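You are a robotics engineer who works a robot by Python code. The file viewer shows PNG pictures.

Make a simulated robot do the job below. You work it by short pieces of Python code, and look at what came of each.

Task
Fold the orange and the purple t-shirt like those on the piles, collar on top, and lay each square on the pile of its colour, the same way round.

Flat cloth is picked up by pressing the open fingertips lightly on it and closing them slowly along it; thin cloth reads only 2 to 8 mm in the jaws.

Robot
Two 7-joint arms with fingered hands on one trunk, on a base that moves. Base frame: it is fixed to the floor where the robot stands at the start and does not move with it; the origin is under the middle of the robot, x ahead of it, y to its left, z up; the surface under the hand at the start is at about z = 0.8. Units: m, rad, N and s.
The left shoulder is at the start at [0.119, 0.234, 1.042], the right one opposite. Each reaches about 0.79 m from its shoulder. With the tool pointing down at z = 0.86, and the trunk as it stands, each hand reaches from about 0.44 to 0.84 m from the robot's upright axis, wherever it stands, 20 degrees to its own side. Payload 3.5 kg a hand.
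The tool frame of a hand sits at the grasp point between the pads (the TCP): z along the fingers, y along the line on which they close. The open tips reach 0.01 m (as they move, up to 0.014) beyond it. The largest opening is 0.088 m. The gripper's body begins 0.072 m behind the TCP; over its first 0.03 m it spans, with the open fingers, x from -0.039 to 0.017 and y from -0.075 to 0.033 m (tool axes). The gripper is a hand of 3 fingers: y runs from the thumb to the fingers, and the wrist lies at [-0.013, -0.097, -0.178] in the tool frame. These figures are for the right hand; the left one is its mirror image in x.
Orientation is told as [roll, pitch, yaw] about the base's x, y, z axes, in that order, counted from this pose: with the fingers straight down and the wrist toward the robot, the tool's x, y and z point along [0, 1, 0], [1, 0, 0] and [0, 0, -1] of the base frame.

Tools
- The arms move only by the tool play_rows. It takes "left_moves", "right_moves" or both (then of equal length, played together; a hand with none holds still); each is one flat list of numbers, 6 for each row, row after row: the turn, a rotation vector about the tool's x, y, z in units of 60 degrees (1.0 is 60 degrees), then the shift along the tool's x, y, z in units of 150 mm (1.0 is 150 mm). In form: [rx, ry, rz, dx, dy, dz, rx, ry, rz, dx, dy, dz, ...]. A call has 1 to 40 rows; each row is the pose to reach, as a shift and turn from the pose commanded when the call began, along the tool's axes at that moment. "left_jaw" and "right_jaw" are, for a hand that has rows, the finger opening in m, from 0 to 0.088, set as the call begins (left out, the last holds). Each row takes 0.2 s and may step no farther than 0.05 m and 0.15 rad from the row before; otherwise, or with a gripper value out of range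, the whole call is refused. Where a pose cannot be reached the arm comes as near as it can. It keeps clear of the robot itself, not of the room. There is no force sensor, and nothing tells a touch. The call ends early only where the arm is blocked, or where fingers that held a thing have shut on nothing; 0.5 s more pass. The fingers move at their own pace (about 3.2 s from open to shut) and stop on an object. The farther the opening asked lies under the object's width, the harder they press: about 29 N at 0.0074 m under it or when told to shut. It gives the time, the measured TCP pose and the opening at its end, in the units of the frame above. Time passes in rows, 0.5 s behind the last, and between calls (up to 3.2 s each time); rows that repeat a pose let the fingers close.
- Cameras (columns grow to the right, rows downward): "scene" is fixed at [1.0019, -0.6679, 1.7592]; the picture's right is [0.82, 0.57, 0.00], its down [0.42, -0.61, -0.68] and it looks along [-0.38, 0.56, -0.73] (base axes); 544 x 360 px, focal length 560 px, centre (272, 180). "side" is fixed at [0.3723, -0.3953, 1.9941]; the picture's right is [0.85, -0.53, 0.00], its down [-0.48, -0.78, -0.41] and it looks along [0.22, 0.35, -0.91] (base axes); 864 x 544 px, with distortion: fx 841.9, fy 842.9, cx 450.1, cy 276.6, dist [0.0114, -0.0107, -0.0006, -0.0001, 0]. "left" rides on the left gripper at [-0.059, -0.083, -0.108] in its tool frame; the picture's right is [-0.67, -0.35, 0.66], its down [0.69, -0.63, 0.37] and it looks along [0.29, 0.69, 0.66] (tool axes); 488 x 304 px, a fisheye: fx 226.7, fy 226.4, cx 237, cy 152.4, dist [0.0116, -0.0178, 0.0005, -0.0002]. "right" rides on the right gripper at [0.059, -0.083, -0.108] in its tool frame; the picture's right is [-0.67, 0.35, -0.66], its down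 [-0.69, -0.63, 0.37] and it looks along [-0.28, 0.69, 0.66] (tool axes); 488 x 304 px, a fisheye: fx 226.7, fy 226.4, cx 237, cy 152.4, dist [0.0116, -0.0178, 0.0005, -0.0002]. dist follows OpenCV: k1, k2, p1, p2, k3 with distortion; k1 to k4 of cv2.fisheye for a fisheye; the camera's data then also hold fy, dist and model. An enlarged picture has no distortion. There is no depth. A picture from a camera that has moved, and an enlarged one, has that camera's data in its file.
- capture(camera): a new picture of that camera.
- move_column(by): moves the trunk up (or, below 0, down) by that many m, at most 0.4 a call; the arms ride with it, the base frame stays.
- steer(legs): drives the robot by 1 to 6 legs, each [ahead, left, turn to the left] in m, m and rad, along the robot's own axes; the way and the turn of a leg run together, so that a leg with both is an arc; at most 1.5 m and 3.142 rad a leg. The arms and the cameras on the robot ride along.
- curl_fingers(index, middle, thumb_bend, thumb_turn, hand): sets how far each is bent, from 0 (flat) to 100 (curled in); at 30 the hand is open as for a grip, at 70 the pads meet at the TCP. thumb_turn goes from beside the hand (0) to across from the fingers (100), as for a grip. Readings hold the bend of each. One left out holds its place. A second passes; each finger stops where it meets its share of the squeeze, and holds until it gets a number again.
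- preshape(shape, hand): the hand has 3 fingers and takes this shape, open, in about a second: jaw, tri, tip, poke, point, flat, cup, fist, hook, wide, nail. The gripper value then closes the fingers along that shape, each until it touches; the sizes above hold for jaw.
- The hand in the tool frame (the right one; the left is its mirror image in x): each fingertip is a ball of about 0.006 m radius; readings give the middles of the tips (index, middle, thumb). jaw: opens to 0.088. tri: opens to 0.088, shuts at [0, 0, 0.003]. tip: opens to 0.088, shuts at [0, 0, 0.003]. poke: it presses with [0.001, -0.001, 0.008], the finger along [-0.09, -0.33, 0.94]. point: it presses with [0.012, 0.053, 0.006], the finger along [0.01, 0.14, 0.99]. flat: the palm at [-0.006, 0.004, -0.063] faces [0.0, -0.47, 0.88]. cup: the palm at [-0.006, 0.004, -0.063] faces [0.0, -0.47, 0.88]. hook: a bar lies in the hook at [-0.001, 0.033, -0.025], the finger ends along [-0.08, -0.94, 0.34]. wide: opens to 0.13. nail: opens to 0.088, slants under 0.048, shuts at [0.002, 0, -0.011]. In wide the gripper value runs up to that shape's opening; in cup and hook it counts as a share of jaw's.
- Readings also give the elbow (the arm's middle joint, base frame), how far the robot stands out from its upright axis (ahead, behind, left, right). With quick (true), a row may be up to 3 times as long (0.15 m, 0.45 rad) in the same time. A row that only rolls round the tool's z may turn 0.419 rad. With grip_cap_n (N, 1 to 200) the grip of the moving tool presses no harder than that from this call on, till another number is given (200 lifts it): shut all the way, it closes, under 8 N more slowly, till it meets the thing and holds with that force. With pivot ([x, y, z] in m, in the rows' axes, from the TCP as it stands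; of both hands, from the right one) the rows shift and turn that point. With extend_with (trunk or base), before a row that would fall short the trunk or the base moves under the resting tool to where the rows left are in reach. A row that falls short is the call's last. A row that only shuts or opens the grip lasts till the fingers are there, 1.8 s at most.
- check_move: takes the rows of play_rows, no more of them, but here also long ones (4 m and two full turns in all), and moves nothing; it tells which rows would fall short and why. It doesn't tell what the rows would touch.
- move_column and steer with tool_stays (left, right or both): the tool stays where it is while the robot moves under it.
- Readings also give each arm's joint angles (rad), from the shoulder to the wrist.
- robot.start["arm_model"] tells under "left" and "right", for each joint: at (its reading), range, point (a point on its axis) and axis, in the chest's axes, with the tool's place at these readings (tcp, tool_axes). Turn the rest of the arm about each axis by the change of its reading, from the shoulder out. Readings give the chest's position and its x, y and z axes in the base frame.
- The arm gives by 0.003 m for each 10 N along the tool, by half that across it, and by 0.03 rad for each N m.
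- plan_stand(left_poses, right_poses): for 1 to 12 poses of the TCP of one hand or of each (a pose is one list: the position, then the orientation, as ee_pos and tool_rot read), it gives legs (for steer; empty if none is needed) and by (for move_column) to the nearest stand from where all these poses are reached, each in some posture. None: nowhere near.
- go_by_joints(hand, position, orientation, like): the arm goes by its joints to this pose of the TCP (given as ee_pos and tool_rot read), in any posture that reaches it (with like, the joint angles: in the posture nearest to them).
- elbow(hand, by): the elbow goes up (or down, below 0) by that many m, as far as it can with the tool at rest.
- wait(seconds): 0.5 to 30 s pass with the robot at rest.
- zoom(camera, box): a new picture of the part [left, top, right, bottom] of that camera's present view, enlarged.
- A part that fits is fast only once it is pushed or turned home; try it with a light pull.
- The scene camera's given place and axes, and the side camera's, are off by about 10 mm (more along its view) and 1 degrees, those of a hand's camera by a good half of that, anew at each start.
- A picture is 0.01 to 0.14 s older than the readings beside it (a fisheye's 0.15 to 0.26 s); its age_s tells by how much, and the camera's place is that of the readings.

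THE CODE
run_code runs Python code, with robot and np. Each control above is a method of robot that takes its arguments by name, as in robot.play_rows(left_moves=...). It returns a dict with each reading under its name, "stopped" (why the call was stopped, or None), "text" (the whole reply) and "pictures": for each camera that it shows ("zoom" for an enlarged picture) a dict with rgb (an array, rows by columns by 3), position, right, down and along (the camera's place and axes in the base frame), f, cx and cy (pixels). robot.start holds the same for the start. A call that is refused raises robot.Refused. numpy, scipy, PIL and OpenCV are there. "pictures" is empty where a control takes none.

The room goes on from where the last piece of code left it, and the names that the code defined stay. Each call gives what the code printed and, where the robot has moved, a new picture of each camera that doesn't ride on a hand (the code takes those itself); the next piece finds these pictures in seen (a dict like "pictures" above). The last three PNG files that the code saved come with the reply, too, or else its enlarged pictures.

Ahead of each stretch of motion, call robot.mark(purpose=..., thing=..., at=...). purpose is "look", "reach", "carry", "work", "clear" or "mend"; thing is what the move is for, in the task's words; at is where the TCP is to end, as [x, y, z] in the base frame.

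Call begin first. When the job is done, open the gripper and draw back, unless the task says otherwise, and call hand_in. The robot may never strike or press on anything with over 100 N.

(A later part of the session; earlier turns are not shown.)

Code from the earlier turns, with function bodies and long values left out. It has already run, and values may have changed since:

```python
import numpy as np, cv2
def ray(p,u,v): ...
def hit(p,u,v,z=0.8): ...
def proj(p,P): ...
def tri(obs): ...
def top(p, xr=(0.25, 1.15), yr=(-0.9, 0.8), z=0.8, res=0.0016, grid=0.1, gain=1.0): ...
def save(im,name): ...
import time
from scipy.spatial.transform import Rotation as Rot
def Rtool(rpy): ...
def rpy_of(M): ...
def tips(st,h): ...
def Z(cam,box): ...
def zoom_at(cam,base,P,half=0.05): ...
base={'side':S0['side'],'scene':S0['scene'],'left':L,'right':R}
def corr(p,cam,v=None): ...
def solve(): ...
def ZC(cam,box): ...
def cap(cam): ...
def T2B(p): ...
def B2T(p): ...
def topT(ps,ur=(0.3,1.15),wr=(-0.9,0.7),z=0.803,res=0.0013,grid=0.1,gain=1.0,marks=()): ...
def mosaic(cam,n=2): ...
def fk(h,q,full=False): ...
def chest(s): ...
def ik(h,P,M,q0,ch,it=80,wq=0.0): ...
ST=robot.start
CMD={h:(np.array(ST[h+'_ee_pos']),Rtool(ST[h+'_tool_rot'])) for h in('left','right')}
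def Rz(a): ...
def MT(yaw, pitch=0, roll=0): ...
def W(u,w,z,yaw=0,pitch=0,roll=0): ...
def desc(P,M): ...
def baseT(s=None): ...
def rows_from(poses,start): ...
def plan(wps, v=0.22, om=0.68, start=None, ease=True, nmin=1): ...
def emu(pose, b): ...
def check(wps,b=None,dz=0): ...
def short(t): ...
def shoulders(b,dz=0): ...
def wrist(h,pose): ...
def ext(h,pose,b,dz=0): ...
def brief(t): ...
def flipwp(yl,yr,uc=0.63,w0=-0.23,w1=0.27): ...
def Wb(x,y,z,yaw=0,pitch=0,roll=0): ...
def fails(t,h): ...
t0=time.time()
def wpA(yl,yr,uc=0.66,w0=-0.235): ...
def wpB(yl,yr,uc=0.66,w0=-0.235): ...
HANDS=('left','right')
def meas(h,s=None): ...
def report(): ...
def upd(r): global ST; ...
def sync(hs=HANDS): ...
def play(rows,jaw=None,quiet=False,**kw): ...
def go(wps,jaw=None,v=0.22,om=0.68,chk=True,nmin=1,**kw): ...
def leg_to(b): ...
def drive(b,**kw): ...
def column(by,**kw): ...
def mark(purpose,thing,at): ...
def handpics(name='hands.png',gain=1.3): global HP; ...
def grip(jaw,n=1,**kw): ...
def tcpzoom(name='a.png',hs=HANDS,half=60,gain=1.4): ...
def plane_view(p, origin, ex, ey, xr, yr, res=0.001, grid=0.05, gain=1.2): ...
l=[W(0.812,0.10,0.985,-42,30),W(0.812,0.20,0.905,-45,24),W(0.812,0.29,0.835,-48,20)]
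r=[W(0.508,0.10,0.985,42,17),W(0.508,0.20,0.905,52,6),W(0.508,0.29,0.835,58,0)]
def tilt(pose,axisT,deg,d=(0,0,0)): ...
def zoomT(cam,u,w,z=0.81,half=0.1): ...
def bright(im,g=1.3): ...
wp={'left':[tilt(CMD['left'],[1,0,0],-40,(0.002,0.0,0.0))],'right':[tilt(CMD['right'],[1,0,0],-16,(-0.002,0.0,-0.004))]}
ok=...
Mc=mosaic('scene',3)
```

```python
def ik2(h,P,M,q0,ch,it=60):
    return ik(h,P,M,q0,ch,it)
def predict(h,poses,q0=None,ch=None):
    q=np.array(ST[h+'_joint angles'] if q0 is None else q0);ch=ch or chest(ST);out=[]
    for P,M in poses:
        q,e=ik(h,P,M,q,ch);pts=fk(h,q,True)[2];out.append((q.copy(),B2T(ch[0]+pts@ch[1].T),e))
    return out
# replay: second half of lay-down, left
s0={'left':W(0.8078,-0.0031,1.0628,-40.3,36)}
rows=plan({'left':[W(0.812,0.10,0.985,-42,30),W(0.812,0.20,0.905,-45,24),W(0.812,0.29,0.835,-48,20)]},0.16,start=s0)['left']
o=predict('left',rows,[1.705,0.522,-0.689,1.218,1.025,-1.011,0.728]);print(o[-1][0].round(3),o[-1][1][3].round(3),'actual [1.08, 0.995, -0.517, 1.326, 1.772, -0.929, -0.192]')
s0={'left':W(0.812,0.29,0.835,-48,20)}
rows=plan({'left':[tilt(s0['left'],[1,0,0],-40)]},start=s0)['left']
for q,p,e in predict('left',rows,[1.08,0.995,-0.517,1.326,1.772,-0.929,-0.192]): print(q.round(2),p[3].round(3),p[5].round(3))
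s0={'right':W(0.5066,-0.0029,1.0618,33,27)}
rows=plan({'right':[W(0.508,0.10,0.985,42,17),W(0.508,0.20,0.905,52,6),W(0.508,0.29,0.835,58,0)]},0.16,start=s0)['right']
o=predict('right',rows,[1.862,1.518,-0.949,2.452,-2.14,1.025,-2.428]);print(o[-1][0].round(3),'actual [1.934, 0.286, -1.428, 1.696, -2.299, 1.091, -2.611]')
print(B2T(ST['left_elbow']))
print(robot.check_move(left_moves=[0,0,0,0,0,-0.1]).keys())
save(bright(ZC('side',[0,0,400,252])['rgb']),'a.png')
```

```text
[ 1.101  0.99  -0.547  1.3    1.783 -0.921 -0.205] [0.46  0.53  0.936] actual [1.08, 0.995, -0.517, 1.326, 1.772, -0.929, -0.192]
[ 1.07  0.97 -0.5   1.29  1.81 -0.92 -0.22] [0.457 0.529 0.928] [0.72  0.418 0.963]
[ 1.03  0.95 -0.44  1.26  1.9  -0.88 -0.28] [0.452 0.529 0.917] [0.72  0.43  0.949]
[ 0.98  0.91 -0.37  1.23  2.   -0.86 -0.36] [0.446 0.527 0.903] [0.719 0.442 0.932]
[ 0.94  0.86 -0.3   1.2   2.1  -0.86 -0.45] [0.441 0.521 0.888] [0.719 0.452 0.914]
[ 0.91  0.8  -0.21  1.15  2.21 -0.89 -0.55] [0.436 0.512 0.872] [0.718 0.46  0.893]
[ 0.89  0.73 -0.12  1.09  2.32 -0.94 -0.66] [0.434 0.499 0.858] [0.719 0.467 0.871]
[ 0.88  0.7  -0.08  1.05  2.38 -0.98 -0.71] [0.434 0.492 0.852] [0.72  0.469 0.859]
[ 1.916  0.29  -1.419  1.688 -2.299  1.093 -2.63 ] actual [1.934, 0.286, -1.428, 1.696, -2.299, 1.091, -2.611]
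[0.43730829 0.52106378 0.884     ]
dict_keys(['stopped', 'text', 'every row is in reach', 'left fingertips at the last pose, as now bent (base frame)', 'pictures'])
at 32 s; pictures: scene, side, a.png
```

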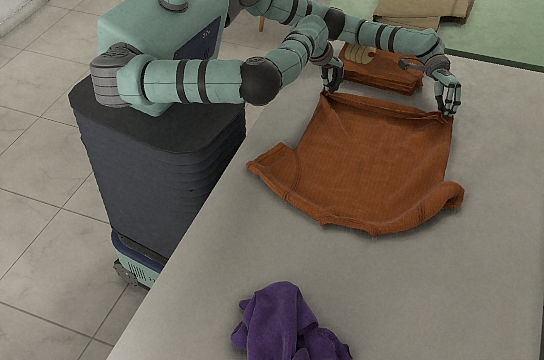

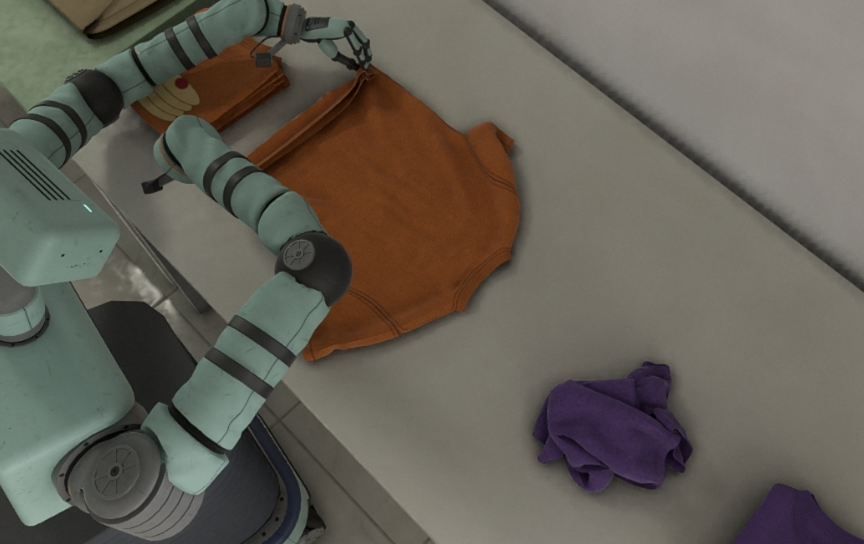

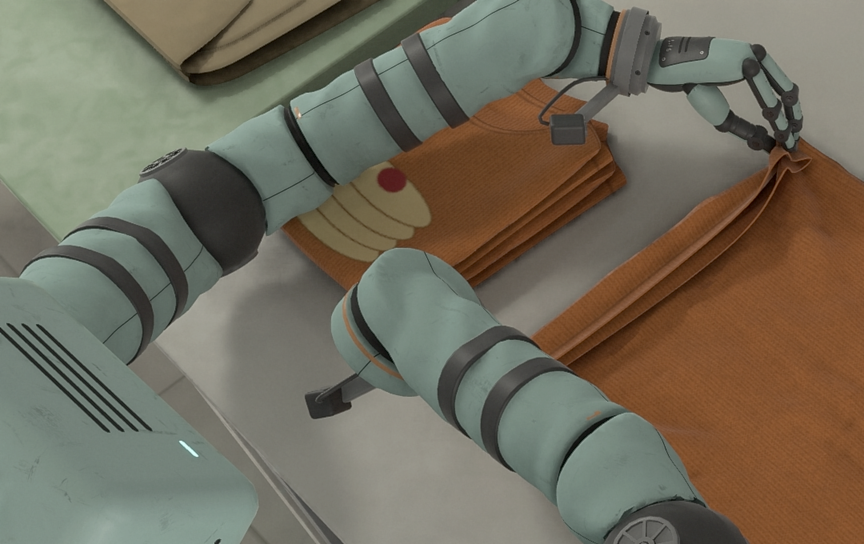

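```python
PILES=[[0.48,0.735,0.375,0.58,0.845],[0.53,0.78,-0.82,-0.60,0.845]]
def floor_h(p,r):
    h=0.0
    if 0.362-r<p[0]<1.1 and -0.82-r<p[1]<0.605+r: h=0.80
    for a in PILES:
        if a[0]-r<p[0]<a[1]+r and a[2]-r<p[1]<a[3]+r: h=max(h,a[4])
    if p[1]>0.6 and p[0]>0.3: h=max(h,0.8)
    return h
def clearance(h,poses,q0=None,ch=None):
    worst=(9,None);o=predict(h,poses,q0,ch)
    for i,((q,p,e),(P,M)) in enumerate(zip(o,poses)):
        sx=-1 if h=='left' else 1
        S=[(p[3]+(p[5]-p[3])*f,0.055,'arm') for f in np.linspace(0,1,5)]+[(p[6],0.045,'wrist'),(B2T(P+M@[0.059*sx,-0.083,-0.108]),0.022,'cam'),(B2T(P+M@[-0.011*sx,-0.045,-0.105]),0.04,'hand')]
        for c,r,nm in S:
            d=min(c[2]-r-floor_h(c,r),1.09-c[0]-r)
            if d<worst[0]: worst=(round(float(d),3),nm,i)
    return worst,o
def go(wps,jaw=None,v=0.22,om=0.68,chk=True,nmin=1,dry=False,minclear=0.015,**kw):
    rows=plan(wps,v,om,nmin=nmin);bad=False
    for h in rows:
        w,o=clearance(h,rows[h])
        if dry or w[0]<minclear: print(h,'rows',len(rows[h]),'clear',w,'end q',o[-1][0].round(2),'elbow',o[-1][1][3].round(2),'ikerr',round(max(x[2] for x in o),4))
        bad|=w[0]<minclear
    if chk:
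        n=len(next(iter(rows.values())));idx=sorted(set(np.linspace(0,n-1,min(n,40)).round().astype(int)))
        t=check({h:[p[i] for i in idx] for h,p in rows.items()})
        if 'every row is in reach' not in t: print(n,short(t));bad=True
    if bad: print('NOT MOVED');return False
    if dry: print('dry ok');return True
    return play(rows,jaw,**kw)
def elbow(h,by):
    r=robot.elbow(hand=h,by=by);upd(r);print(r['stopped'],B2T(ST[h+'_elbow']).round(3),ST[h+'_joint angles'])
mark('mend','orange t-shirt',[0.814,0.293,0.836])
elbow('left',0.14)
mark('clear','orange t-shirt',[0.80,0.31,0.93])
grip({'left':0.045,'right':0.045})
ok=go({'left':[W(0.814,0.30,0.87,-38,28,-17),W(0.80,0.31,0.93,-35,10,-3)],'right':[W(0.506,0.29,0.87,56,-6,-4),W(0.50,0.2,0.95,45,0)]},v=0.18)
Ms=mosaic('side');Mc=mosaic('scene',3)
save(topT(Mc,(0.3,1.05),(-0.35,0.6),res=0.001),'t_scene.png')
```

```text
None [0.449 0.552 0.96 ] [1.127, 1.124, -0.871, 1.213, 2.812, -0.574, -0.92]
t 34.6 stopped None base [ 0.07   0.146 -8.961] trunk [-0.123, 0.332]
left [0.8141, 0.293, 0.8367, -35.3, 35.5, -22.7] err [0.2 0.2 0.5] grip 0.0454 bend [49.0, 50.0, 49.0, 100.0] q [1.124, 1.126, -0.867, 1.215, 2.808, -0.574, -0.918]
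right [0.5069, 0.2912, 0.8323, 57.5, -8.4, -5.4] err [-0.2  0.2  0.1] grip 0.0451 bend [50.0, 49.0, 50.0, 100.0] q [2.044, 0.204, -1.478, 1.592, -2.187, 1.204, -2.717]
t 36.3 stopped None base [ 0.07   0.146 -8.961] trunk [-0.123, 0.332]
left [0.8001, 0.31, 0.9304, -34.9, 10.1, -2.7] err [ 0.1 -0.   0.4] grip 0.0451 bend [50.0, 50.0, 49.0, 100.0] q [1.805, 1.335, -1.457, 1.438, 2.019, -0.794, 0.239]
right [0.5001, 0.2002, 0.9501, 45.1, 0.2, -0.0] err [0.1 0.2 0.1] grip 0.0451 bend [50.0, 49.0, 50.0, 100.0] q [2.101, 0.634, -1.292, 2.004, -2.187, 1.323, -2.487]
at 36 s; pictures: scene, side, t_scene.png
```

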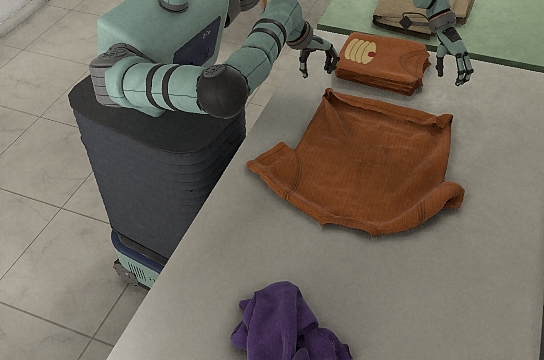

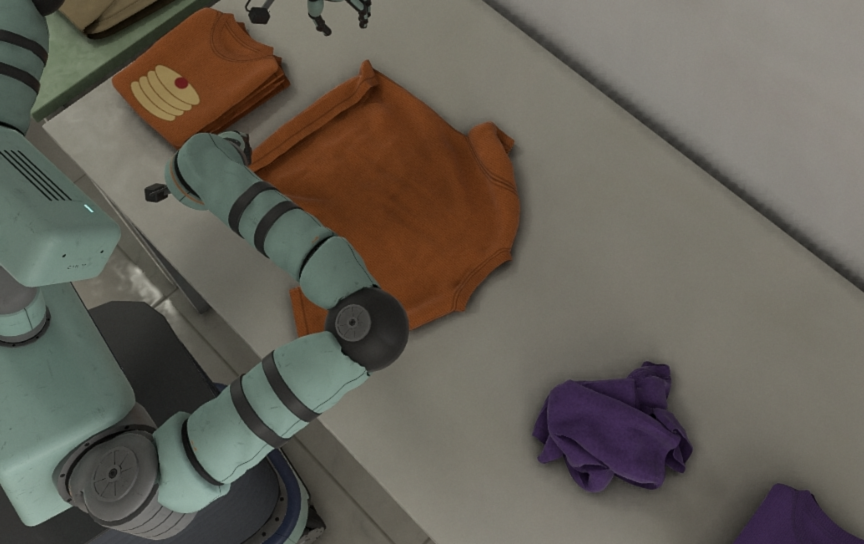

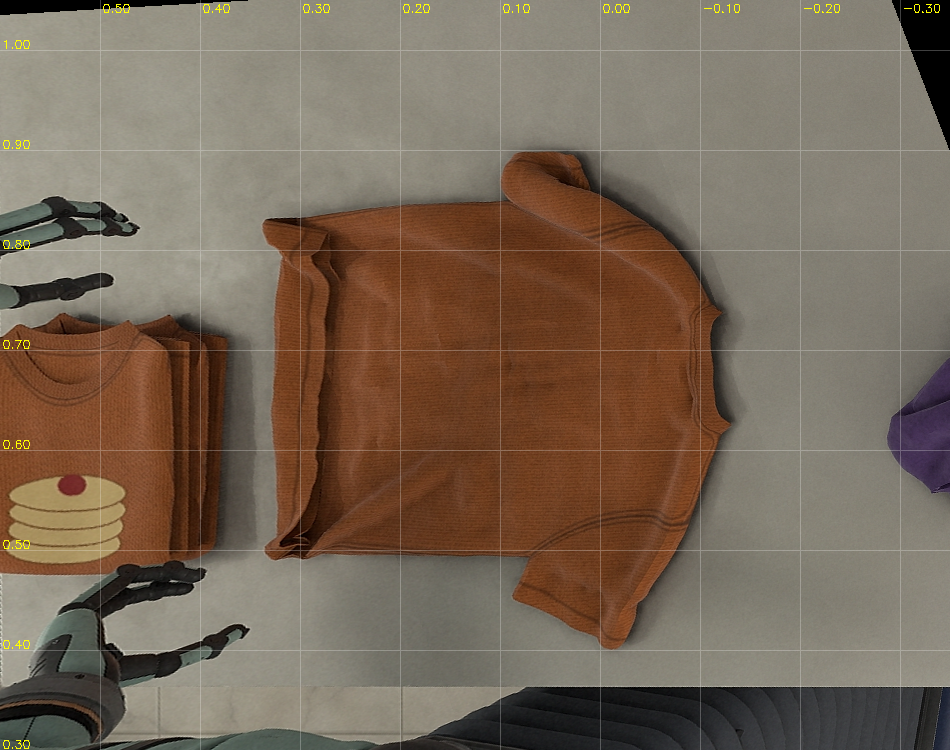

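```python
def sheet(ims,name,cols=2,size=(720,460)):
    out=[]
    for im in ims:
        s=min(size[0]/im.shape[1],size[1]/im.shape[0]);a=cv2.resize(im,None,fx=s,fy=s,interpolation=cv2.INTER_AREA if s<1 else cv2.INTER_CUBIC)
        c=np.zeros((size[1],size[0],3),np.uint8);c[:a.shape[0],:a.shape[1]]=a[:size[1],:size[0]];out.append(c)
    while len(out)%cols: out.append(np.zeros_like(out[0]))
    save(np.vstack([np.hstack(out[i:i+cols]) for i in range(0,len(out),cols)]),name)
sheet([bright(zoomT(c,u,w,0.81,hf)['rgb']) for c,u,w,hf in[('side',0.78,0.29,0.06),('scene',0.78,0.29,0.06),('left',0.78,0.29,0.07),('scene',0.53,0.29,0.06),('right',0.53,0.29,0.07),('left',0.55,0.29,0.07)]],'a.png',3,(520,460))
sheet([bright(zoomT(c,u,w,0.81,hf)['rgb']) for c,u,w,hf in[('side',0.86,0.02,0.07),('scene',0.86,0.02,0.07),('left',0.86,0.02,0.08),('scene',0.46,0.0,0.08)]],'b.png',2,(640,460))
handpics()
```

```text
at 36 s; pictures: a.png, b.png, hands.png
```

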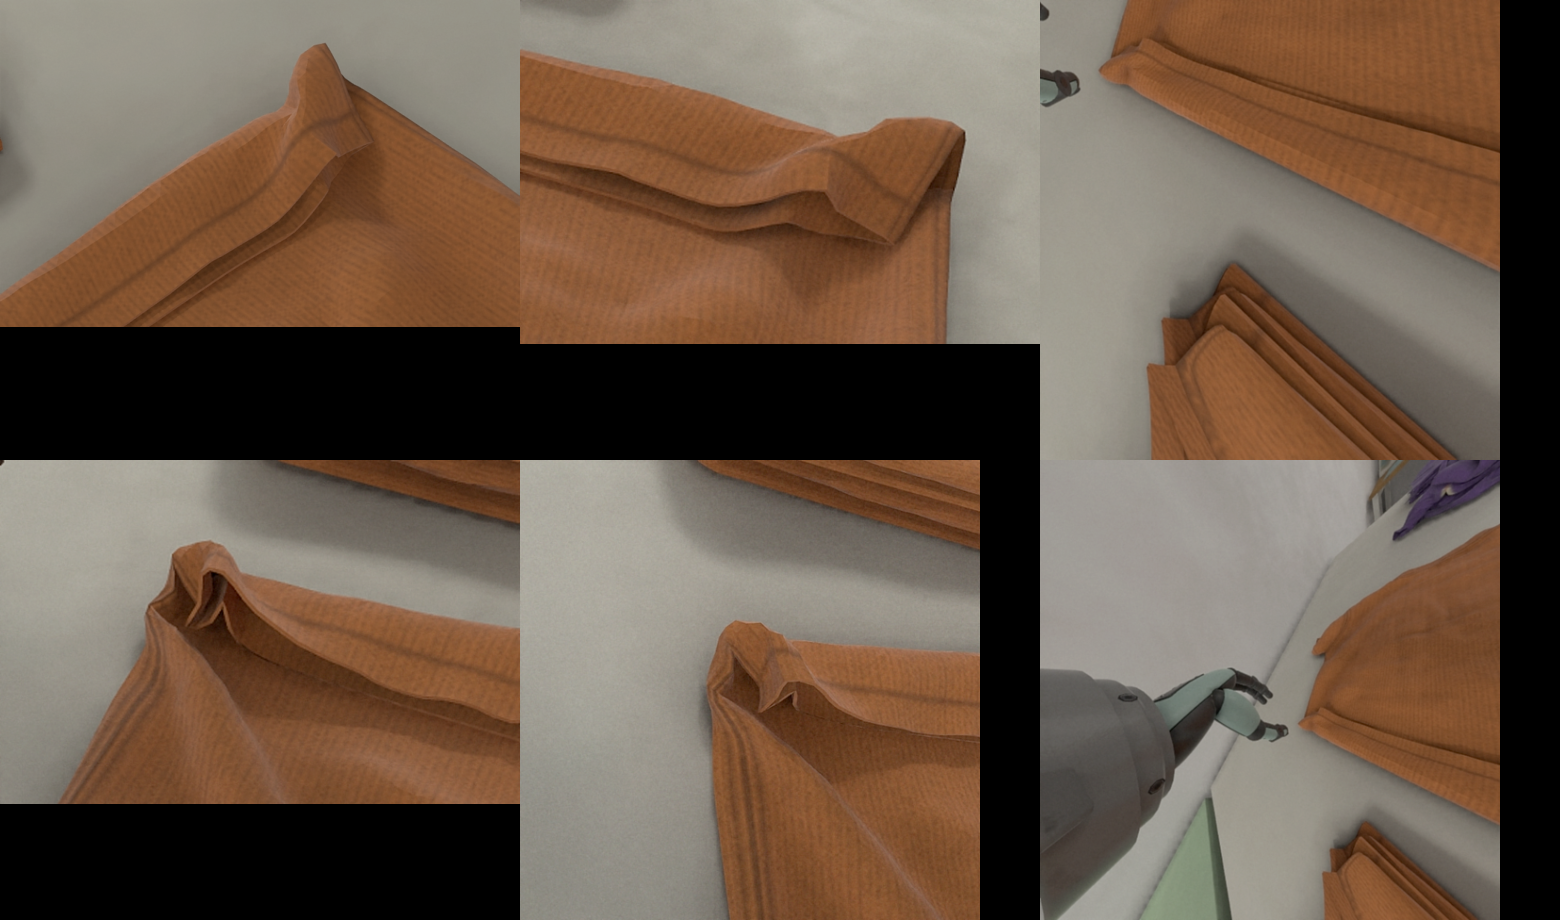

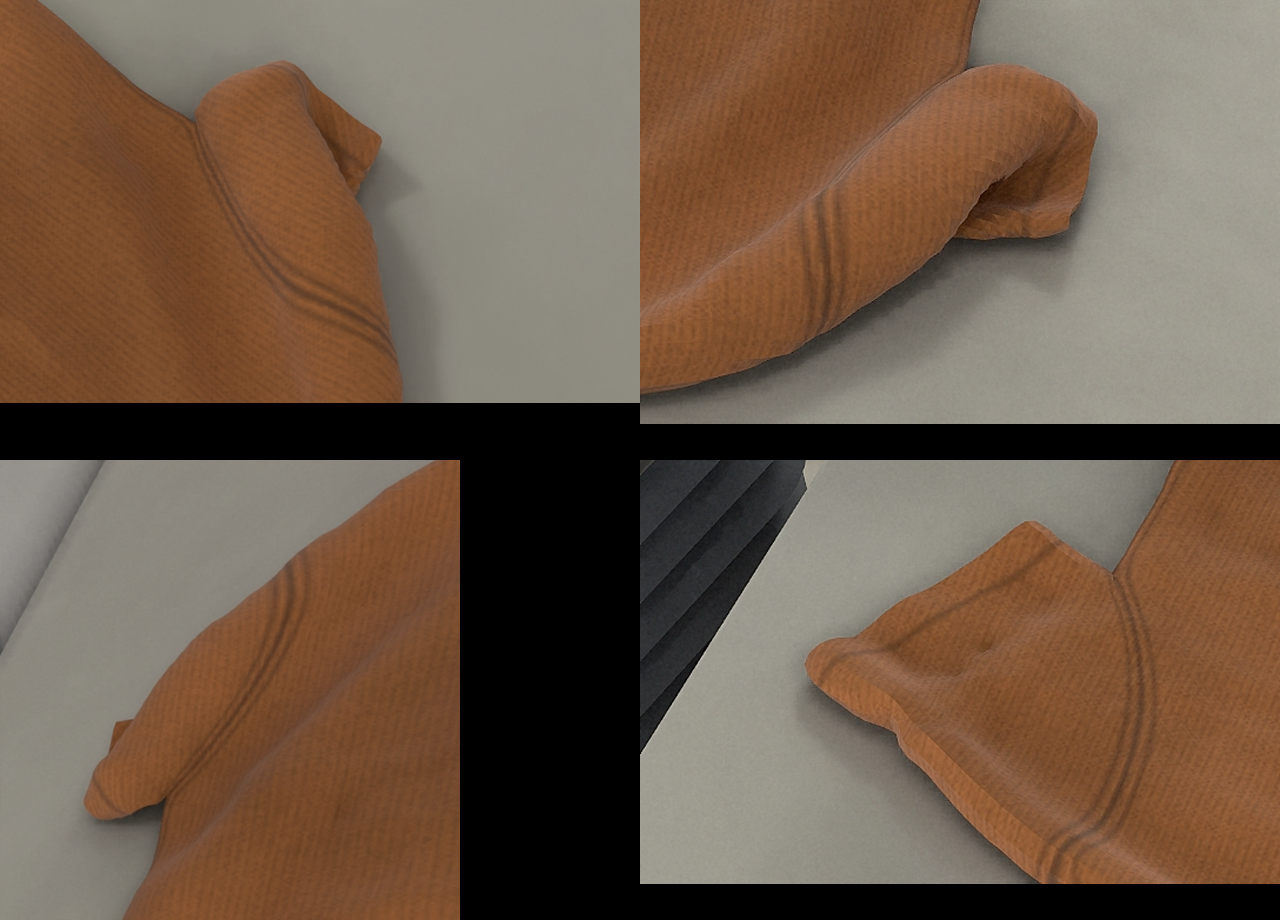

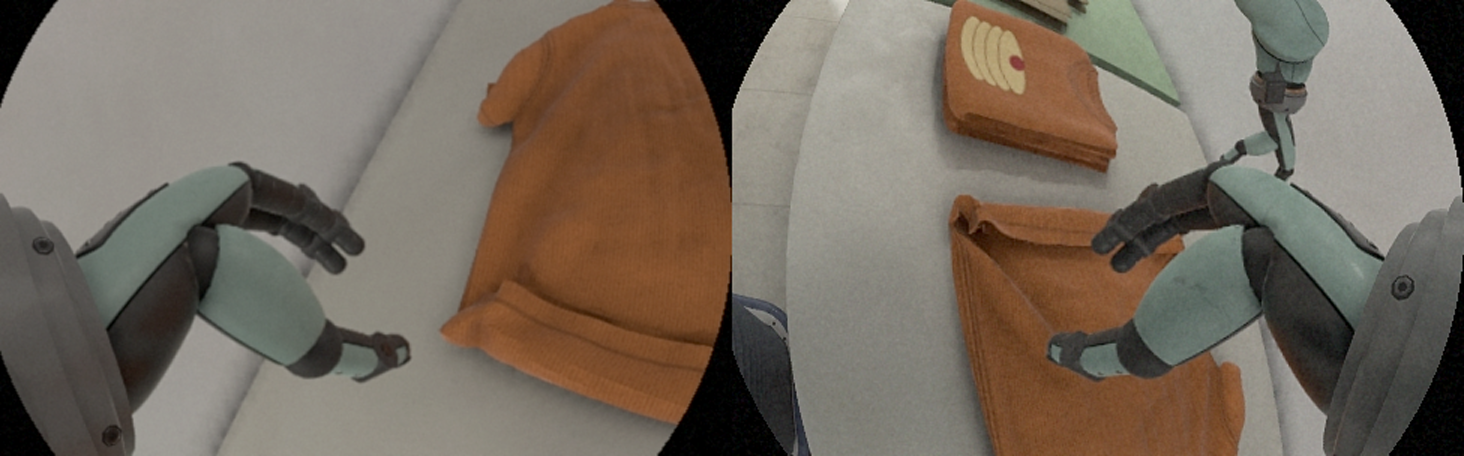

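```python
from scipy.ndimage import uniform_filter, gaussian_filter, median_filter
import matplotlib
def tiles(cam,ur,wr,z=0.81,step=0.11):
    out=[];b=corr(base[cam],cam) if cam in('side','scene') else cap(cam)
    H,Wd=b['rgb'].shape[:2]
    for u in np.linspace(ur[0]+step/2,ur[1]-step/2,max(1,int(np.ceil((ur[1]-ur[0])/step)))):
        for w in np.linspace(wr[0]+step/2,wr[1]-step/2,max(1,int(np.ceil((wr[1]-wr[0])/step)))):
            uv=proj(b,T2B([u,w,z]))
            if -20<uv[0]<Wd+20 and -20<uv[1]<H+20:
                try: out.append(corr(zoom_at(cam,b,T2B([u,w,z]),step*0.6),cam))
                except Exception as e: pass
    return out
def hmap(views,ur,wr,zs,res=0.0006,win=15):
    sc=[]
    for z in zs:
        F=[]
        for v in views:
            im=topT(v,ur,wr,z=z,res=res,grid=0).astype(np.float32);ok=im.sum(2)>0
            sat=(im.max(2)-im.min(2))/(im.max(2)+1)
            g=np.log(im.sum(2)+20);g=gaussian_filter(g,0.9)-gaussian_filter(g,4)
            g=g/np.sqrt(gaussian_filter(g*g,win/3)+1e-5);F.append(g*ok)
        s=0
        for i in range(len(F)):
            for j in range(i): s=s+gaussian_filter(F[i]*F[j],win/2.5)
        sc.append(s)
    sc=gaussian_filter(np.array(sc),(0.6,1,1));k=sc.argmax(0)
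    return np.array(zs)[k],sc.max(0)
def showh(Hm,C,ur,wr,res,lo=0.8,hi=0.84,thr=0.2):
    im=cv2.applyColorMap(np.clip((Hm-lo)/(hi-lo)*255,0,255).astype(np.uint8),cv2.COLORMAP_TURBO)[...,::-1].copy();im[C<thr]//=4
    bar=cv2.applyColorMap(np.linspace(255,0,im.shape[0]).astype(np.uint8)[:,None].repeat(40,1),cv2.COLORMAP_TURBO)[...,::-1].copy()
    for z in np.linspace(lo,hi,9): cv2.putText(bar,f'{(z-0.8)*1000:.0f}',(2,int((hi-z)/(hi-lo)*(im.shape[0]-14))+11),0,0.45,(255,255,255),1)
    return np.hstack([im,bar])
ur,wr=(0.47,0.86),(0.21,0.36)
t0=time.time()
V={c:tiles(c,ur,wr) for c in('side','scene','left','right')}
Hm,C=hmap(list(V.values()),ur,wr,np.arange(0.798,0.842,0.001));print(time.time()-t0)
save(np.hstack([topT(V[c],ur,wr,z=0.815,res=0.0006,grid=0.02,gain=1.2) for c in V]+[showh(Hm,C,ur,wr,0.0006,thr=0.5)]),'a.png')
```

```text
Traceback (most recent call last):
  File "code32", line 3, in <module>
    import matplotlib
ModuleNotFoundError: No module named 'matplotlib'
at 36 s; pictures: none, as the robot has not moved
```

```python
from scipy.ndimage import uniform_filter, gaussian_filter, median_filter
def tiles(cam,ur,wr,z=0.81,step=0.11):
    out=[];b=corr(base[cam],cam) if cam in('side','scene') else cap(cam)
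    H,Wd=b['rgb'].shape[:2]
    for u in np.linspace(ur[0]+step/2,ur[1]-step/2,max(1,int(np.ceil((ur[1]-ur[0])/step)))):
        for w in np.linspace(wr[0]+step/2,wr[1]-step/2,max(1,int(np.ceil((wr[1]-wr[0])/step)))):
            uv=proj(b,T2B([u,w,z]))
            if -20<uv[0]<Wd+20 and -20<uv[1]<H+20:
                try: out.append(corr(zoom_at(cam,b,T2B([u,w,z]),step*0.6),cam))
                except Exception as e: pass
    return out
def hmap(views,ur,wr,zs,res=0.0006,win=15):
    sc=[]
    for z in zs:
        F=[]
        for v in views:
            im=topT(v,ur,wr,z=z,res=res,grid=0).astype(np.float32);ok=im.sum(2)>0
            g=np.log(im.sum(2)+20);g=gaussian_filter(g,0.9)-gaussian_filter(g,4)
            g=g/np.sqrt(gaussian_filter(g*g,win/3)+1e-5);F.append(g*ok)
        s=0
        for i in range(len(F)):
            for j in range(i): s=s+gaussian_filter(F[i]*F[j],win/2.5)
        sc.append(s)
    sc=gaussian_filter(np.array(sc),(0.6,1,1));k=sc.argmax(0)
    return np.array(zs)[k],sc.max(0)
def showh(Hm,C,lo=0.8,hi=0.84,thr=0.2):
    im=cv2.applyColorMap(np.clip((Hm-lo)/(hi-lo)*255,0,255).astype(np.uint8),cv2.COLORMAP_TURBO)[...,::-1].copy();im[C<thr]//=4
    bar=cv2.applyColorMap(np.linspace(255,0,im.shape[0]).astype(np.uint8)[:,None].repeat(40,1),cv2.COLORMAP_TURBO)[...,::-1].copy()
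    for z in np.linspace(lo,hi,9): cv2.putText(bar,f'{(z-0.8)*1000:.0f}',(2,int((hi-z)/(hi-lo)*(im.shape[0]-14))+11),0,0.45,(255,255,255),1)
    return np.hstack([im,bar])
ur,wr=(0.47,0.86),(0.21,0.36)
t0=time.time()
V={c:tiles(c,ur,wr) for c in('side','scene','left','right')}
Hm,C=hmap(list(V.values()),ur,wr,np.arange(0.798,0.842,0.001));print(time.time()-t0)
save(np.hstack([topT(V[c],ur,wr,z=0.815,res=0.0006,grid=0.05,gain=1.2) for c in V]+[showh(Hm,C,thr=0.5)]),'a.png')
```

```text
26.679189920425415
at 36 s; pictures: a.png
```

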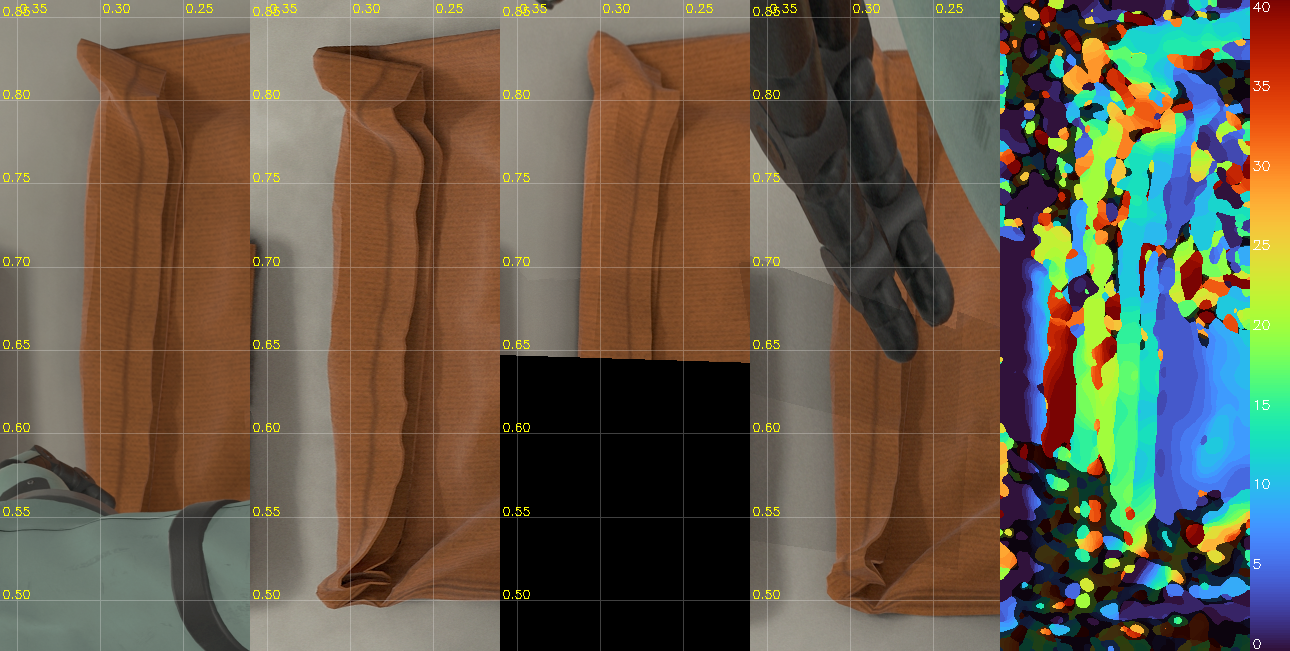

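```python
mark('mend','orange t-shirt',[0.755,0.225,0.813])
ok=go({'left':[W(0.775,0.25,0.89,-12,3),W(0.755,0.222,0.835,0),W(0.755,0.222,0.8135,0)],'right':[W(0.61,0.02,0.91,18),W(0.675,-0.045,0.835,3),W(0.675,-0.045,0.8085,3)]},jaw={'left':0.088,'right':0.088},v=[0.2,0.18,0.05])
if ok: ok=go({'left':[W(0.755,0.222,0.8135,0)],'right':[W(0.675,-0.09,0.8085,3)]},v=0.06)
def look(ur=(0.3,1.05),wr=(-0.35,0.6),res=0.001,z=0.803,cams=('scene',),gain=1.15):
    global Ms,Mc
    if 'side' in cams: Ms=mosaic('side');save(topT(Ms,ur,wr,z=z,res=res,gain=gain),'t_side.png')
    if 'scene' in cams: Mc=mosaic('scene',3);save(topT(Mc,ur,wr,z=z,res=res,gain=gain),'t_scene.png')
look();tcpzoom(half=80)
```

```text
t 39.9 stopped None base [ 0.07   0.146 -8.961] trunk [-0.123, 0.332]
left [0.756, 0.2217, 0.8143, -0.1, -0.0, 0.1] err [ 1.  -0.3  0.8] grip 0.0829 bend [30.0, 30.0, 34.0, 98.0] q [1.941, 0.993, -1.806, 1.607, 1.398, -1.119, 1.758]
right [0.6754, -0.0452, 0.8103, 3.2, 0.5, 0.1] err [ 0.4 -0.2  1.8] grip 0.0861 bend [31.0, 30.0, 30.0, 97.0] q [1.733, 0.955, -1.487, 1.735, -2.485, 1.176, -2.276]
t 41.3 stopped None base [ 0.07   0.146 -8.961] trunk [-0.123, 0.332]
left [0.7558, 0.2224, 0.8137, -0.1, -0.0, 0.1] err [0.8 0.4 0.2] grip 0.0829 bend [30.0, 30.0, 34.0, 98.0] q [1.941, 0.995, -1.808, 1.611, 1.395, -1.119, 1.759]
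right [0.6757, -0.0893, 0.81, 3.4, 0.6, 0.2] err [0.7 0.7 1.5] grip 0.0803 bend [31.0, 29.0, 35.0, 97.0] q [1.698, 1.059, -1.477, 1.742, -2.426, 1.098, -2.344]
at 42 s; pictures: scene, side, t_scene.png, a.png
```

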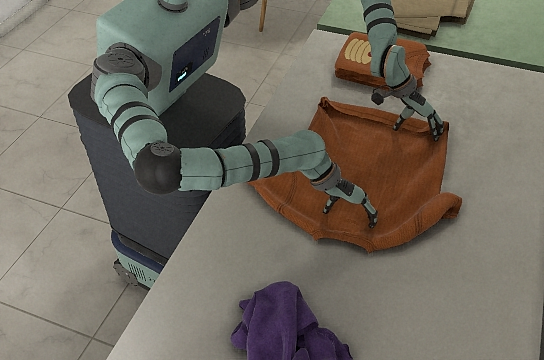

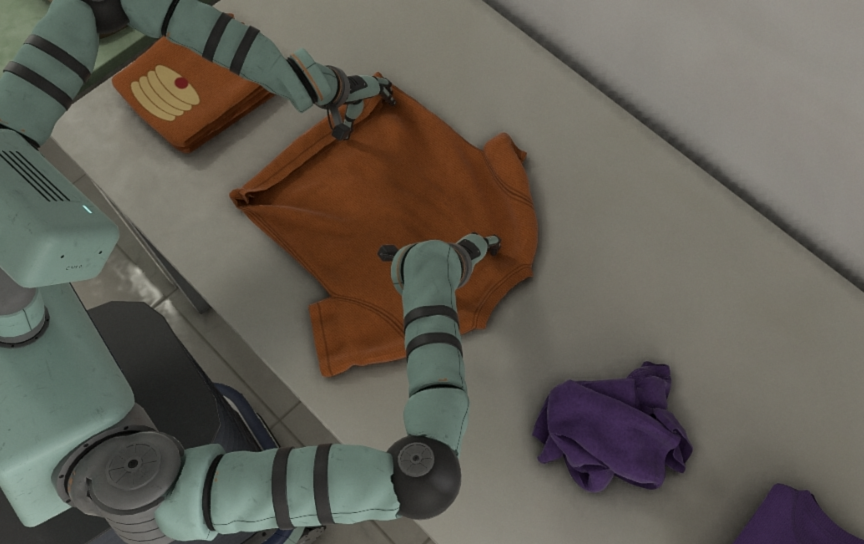

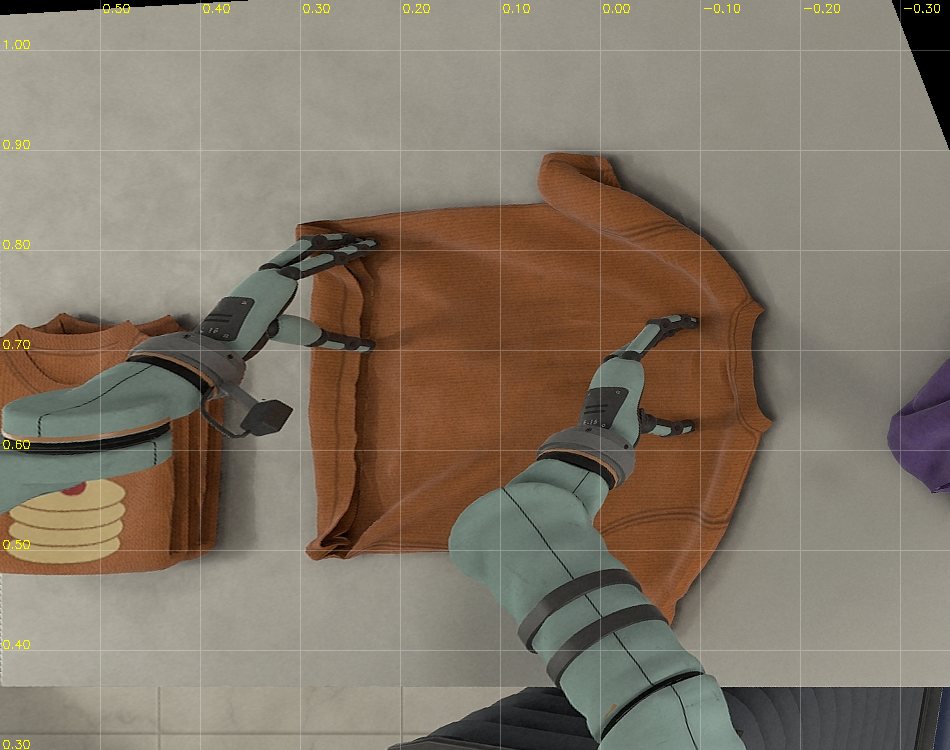

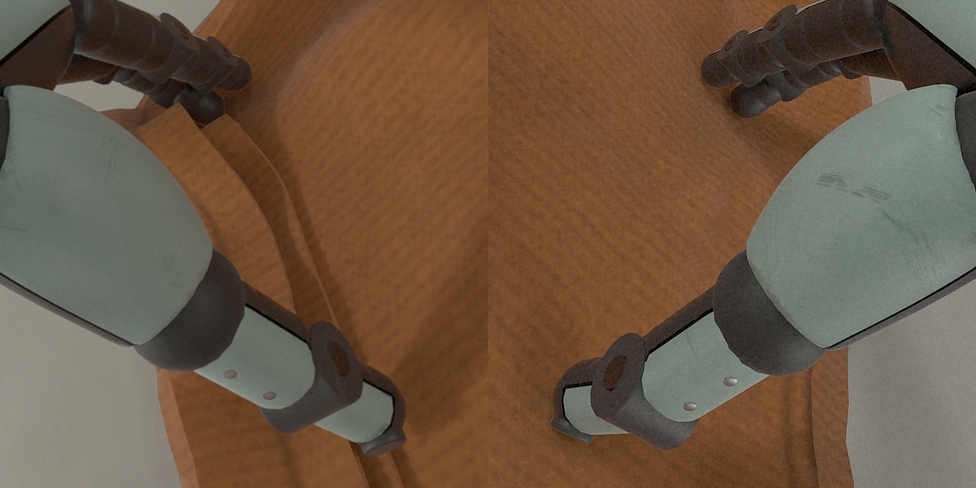

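```python
mark('mend','orange t-shirt',[0.755,0.335,0.813])
ok=go({'left':[W(0.755,0.240,0.8145,0),W(0.755,0.255,0.823,0),W(0.755,0.275,0.832,0)]},v=0.06)
sheet([bright(zoomT(c,0.72,0.27,0.82,0.12)['rgb']) for c in('side','scene','left')],'a.png',3,(520,460))
```

```text
t 43.6 stopped None base [ 0.07   0.146 -8.961] trunk [-0.123, 0.332]
left [0.7564, 0.2756, 0.8326, -0.1, -0.0, 0.0] err [1.4 0.6 0.6] grip 0.0829 bend [30.0, 30.0, 34.0, 98.0] q [1.941, 1.154, -1.794, 1.677, 1.412, -1.087, 1.644]
right [0.6759, -0.0897, 0.8101, 3.3, 0.6, 0.1] err [0.9 0.3 1.6] grip 0.0858 bend [31.0, 30.0, 29.0, 97.0] q [1.698, 1.059, -1.477, 1.742, -2.428, 1.1, -2.344]
at 44 s; pictures: scene, side, a.png
```

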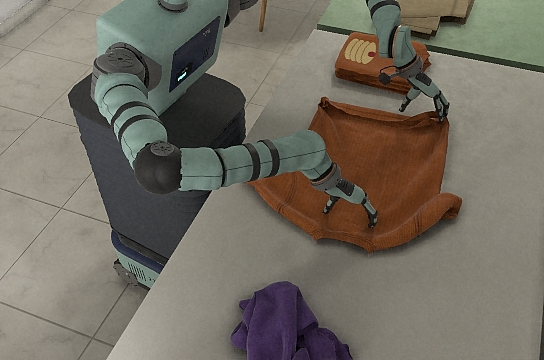

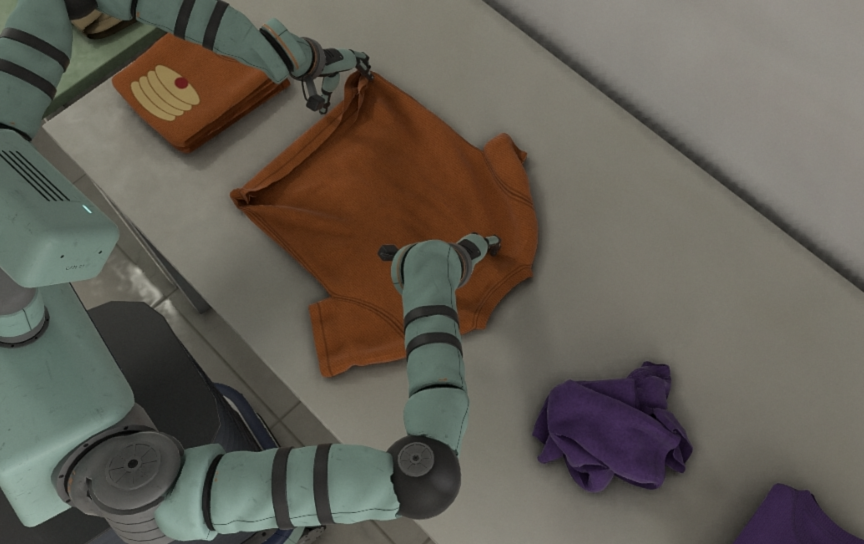

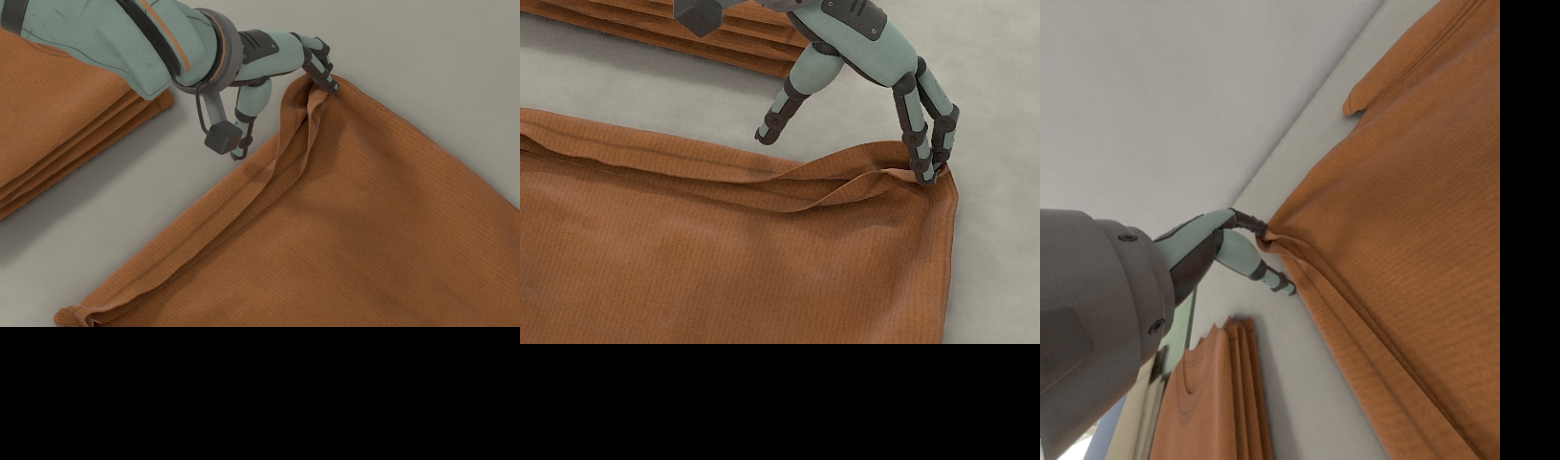

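```python
ok=go({'left':[W(0.755,0.292,0.824,0),W(0.755,0.308,0.8145,0),W(0.755,0.325,0.8125,0)]},v=0.06)
sheet([bright(zoomT(c,0.74,0.28,0.82,0.11)['rgb']) for c in('side','scene')],'a.png',2,(720,460));tcpzoom('b.png',('left',),100)
```

```text
t 45.5 stopped None base [ 0.07   0.146 -8.961] trunk [-0.123, 0.332]
left [0.7562, 0.3255, 0.8135, -0.1, -0.0, 0.1] err [1.2 0.5 1. ] grip 0.0803 bend [32.0, 30.0, 34.0, 98.0] q [1.869, 1.26, -1.794, 1.696, 1.349, -0.995, 1.557]
right [0.6757, -0.09, 0.8101, 3.2, 0.6, 0.1] err [ 0.7 -0.   1.6] grip 0.0778 bend [31.0, 30.0, 38.0, 97.0] q [1.698, 1.059, -1.478, 1.742, -2.429, 1.1, -2.342]
at 46 s; pictures: scene, side, a.png, b.png
```

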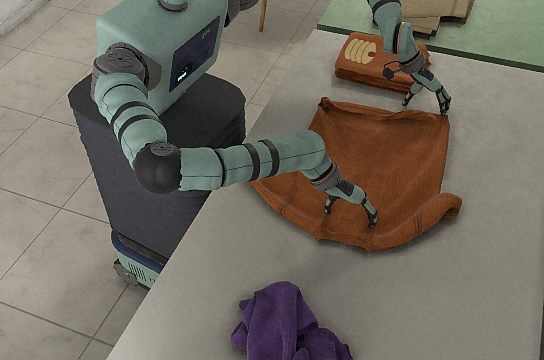

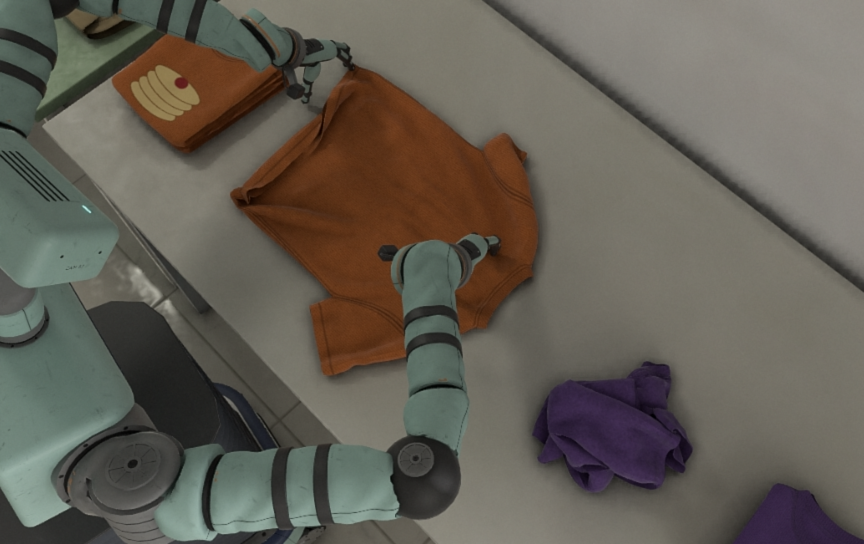

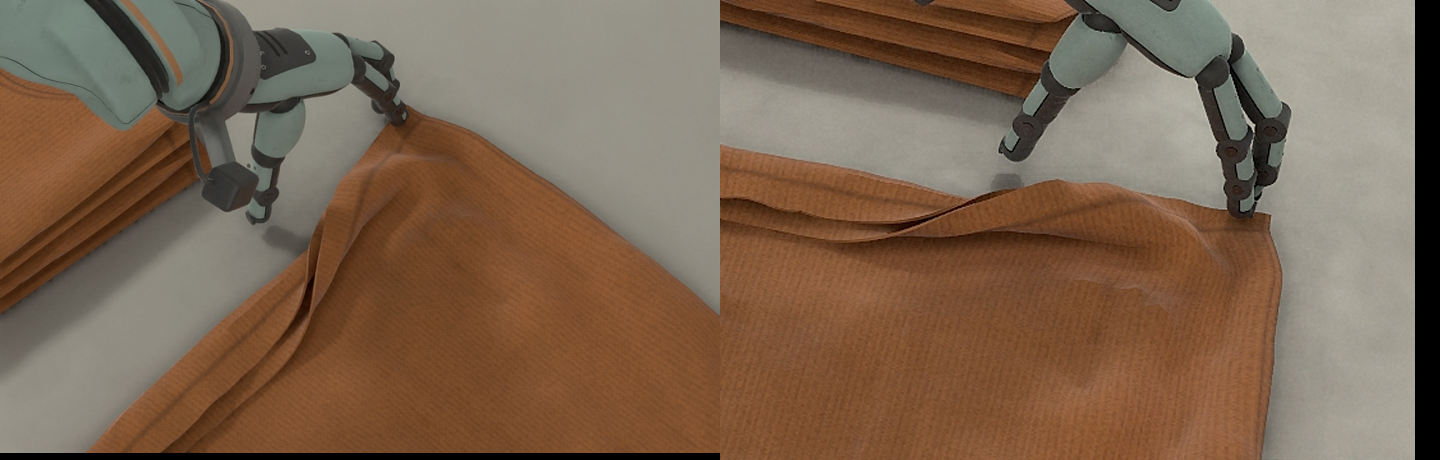

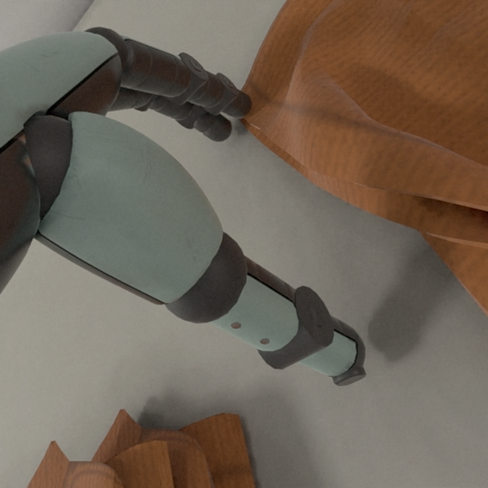

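```python
mark('mend','orange t-shirt',[0.585,0.325,0.8125])
ok=go({'left':[W(0.752,0.326,0.845,0),W(0.68,0.27,0.875,-2),W(0.595,0.205,0.845,-3),W(0.588,0.2,0.8125,-3),W(0.588,0.243,0.812,-3),W(0.586,0.272,0.824,-3),W(0.584,0.295,0.820,-3),W(0.582,0.312,0.8135,-3),W(0.582,0.328,0.812,-3)]},v=[0.12,0.2,0.2,0.08,0.06,0.06,0.06,0.06,0.06])
sheet([bright(zoomT(c,0.65,0.28,0.82,0.17)['rgb']) for c in('side','scene')],'a.png',2,(720,460));tcpzoom('b.png',('left',),100)
```

```text
t 51.2 stopped None base [ 0.07   0.146 -8.961] trunk [-0.123, 0.332]
left [0.5823, 0.3288, 0.8119, -2.7, -0.0, 0.3] err [ 0.3  0.8 -0.1] grip 0.0803 bend [32.0, 30.0, 34.0, 97.0] q [1.995, 1.559, -1.962, 2.428, 1.112, -1.257, 2.044]
right [0.6757, -0.0897, 0.81, 3.2, 0.6, 0.1] err [0.7 0.3 1.5] grip 0.0838 bend [31.0, 30.0, 0.0, 97.0] q [1.709, 1.066, -1.475, 1.751, -2.424, 1.108, -2.347]
at 52 s; pictures: scene, side, a.png, b.png
```

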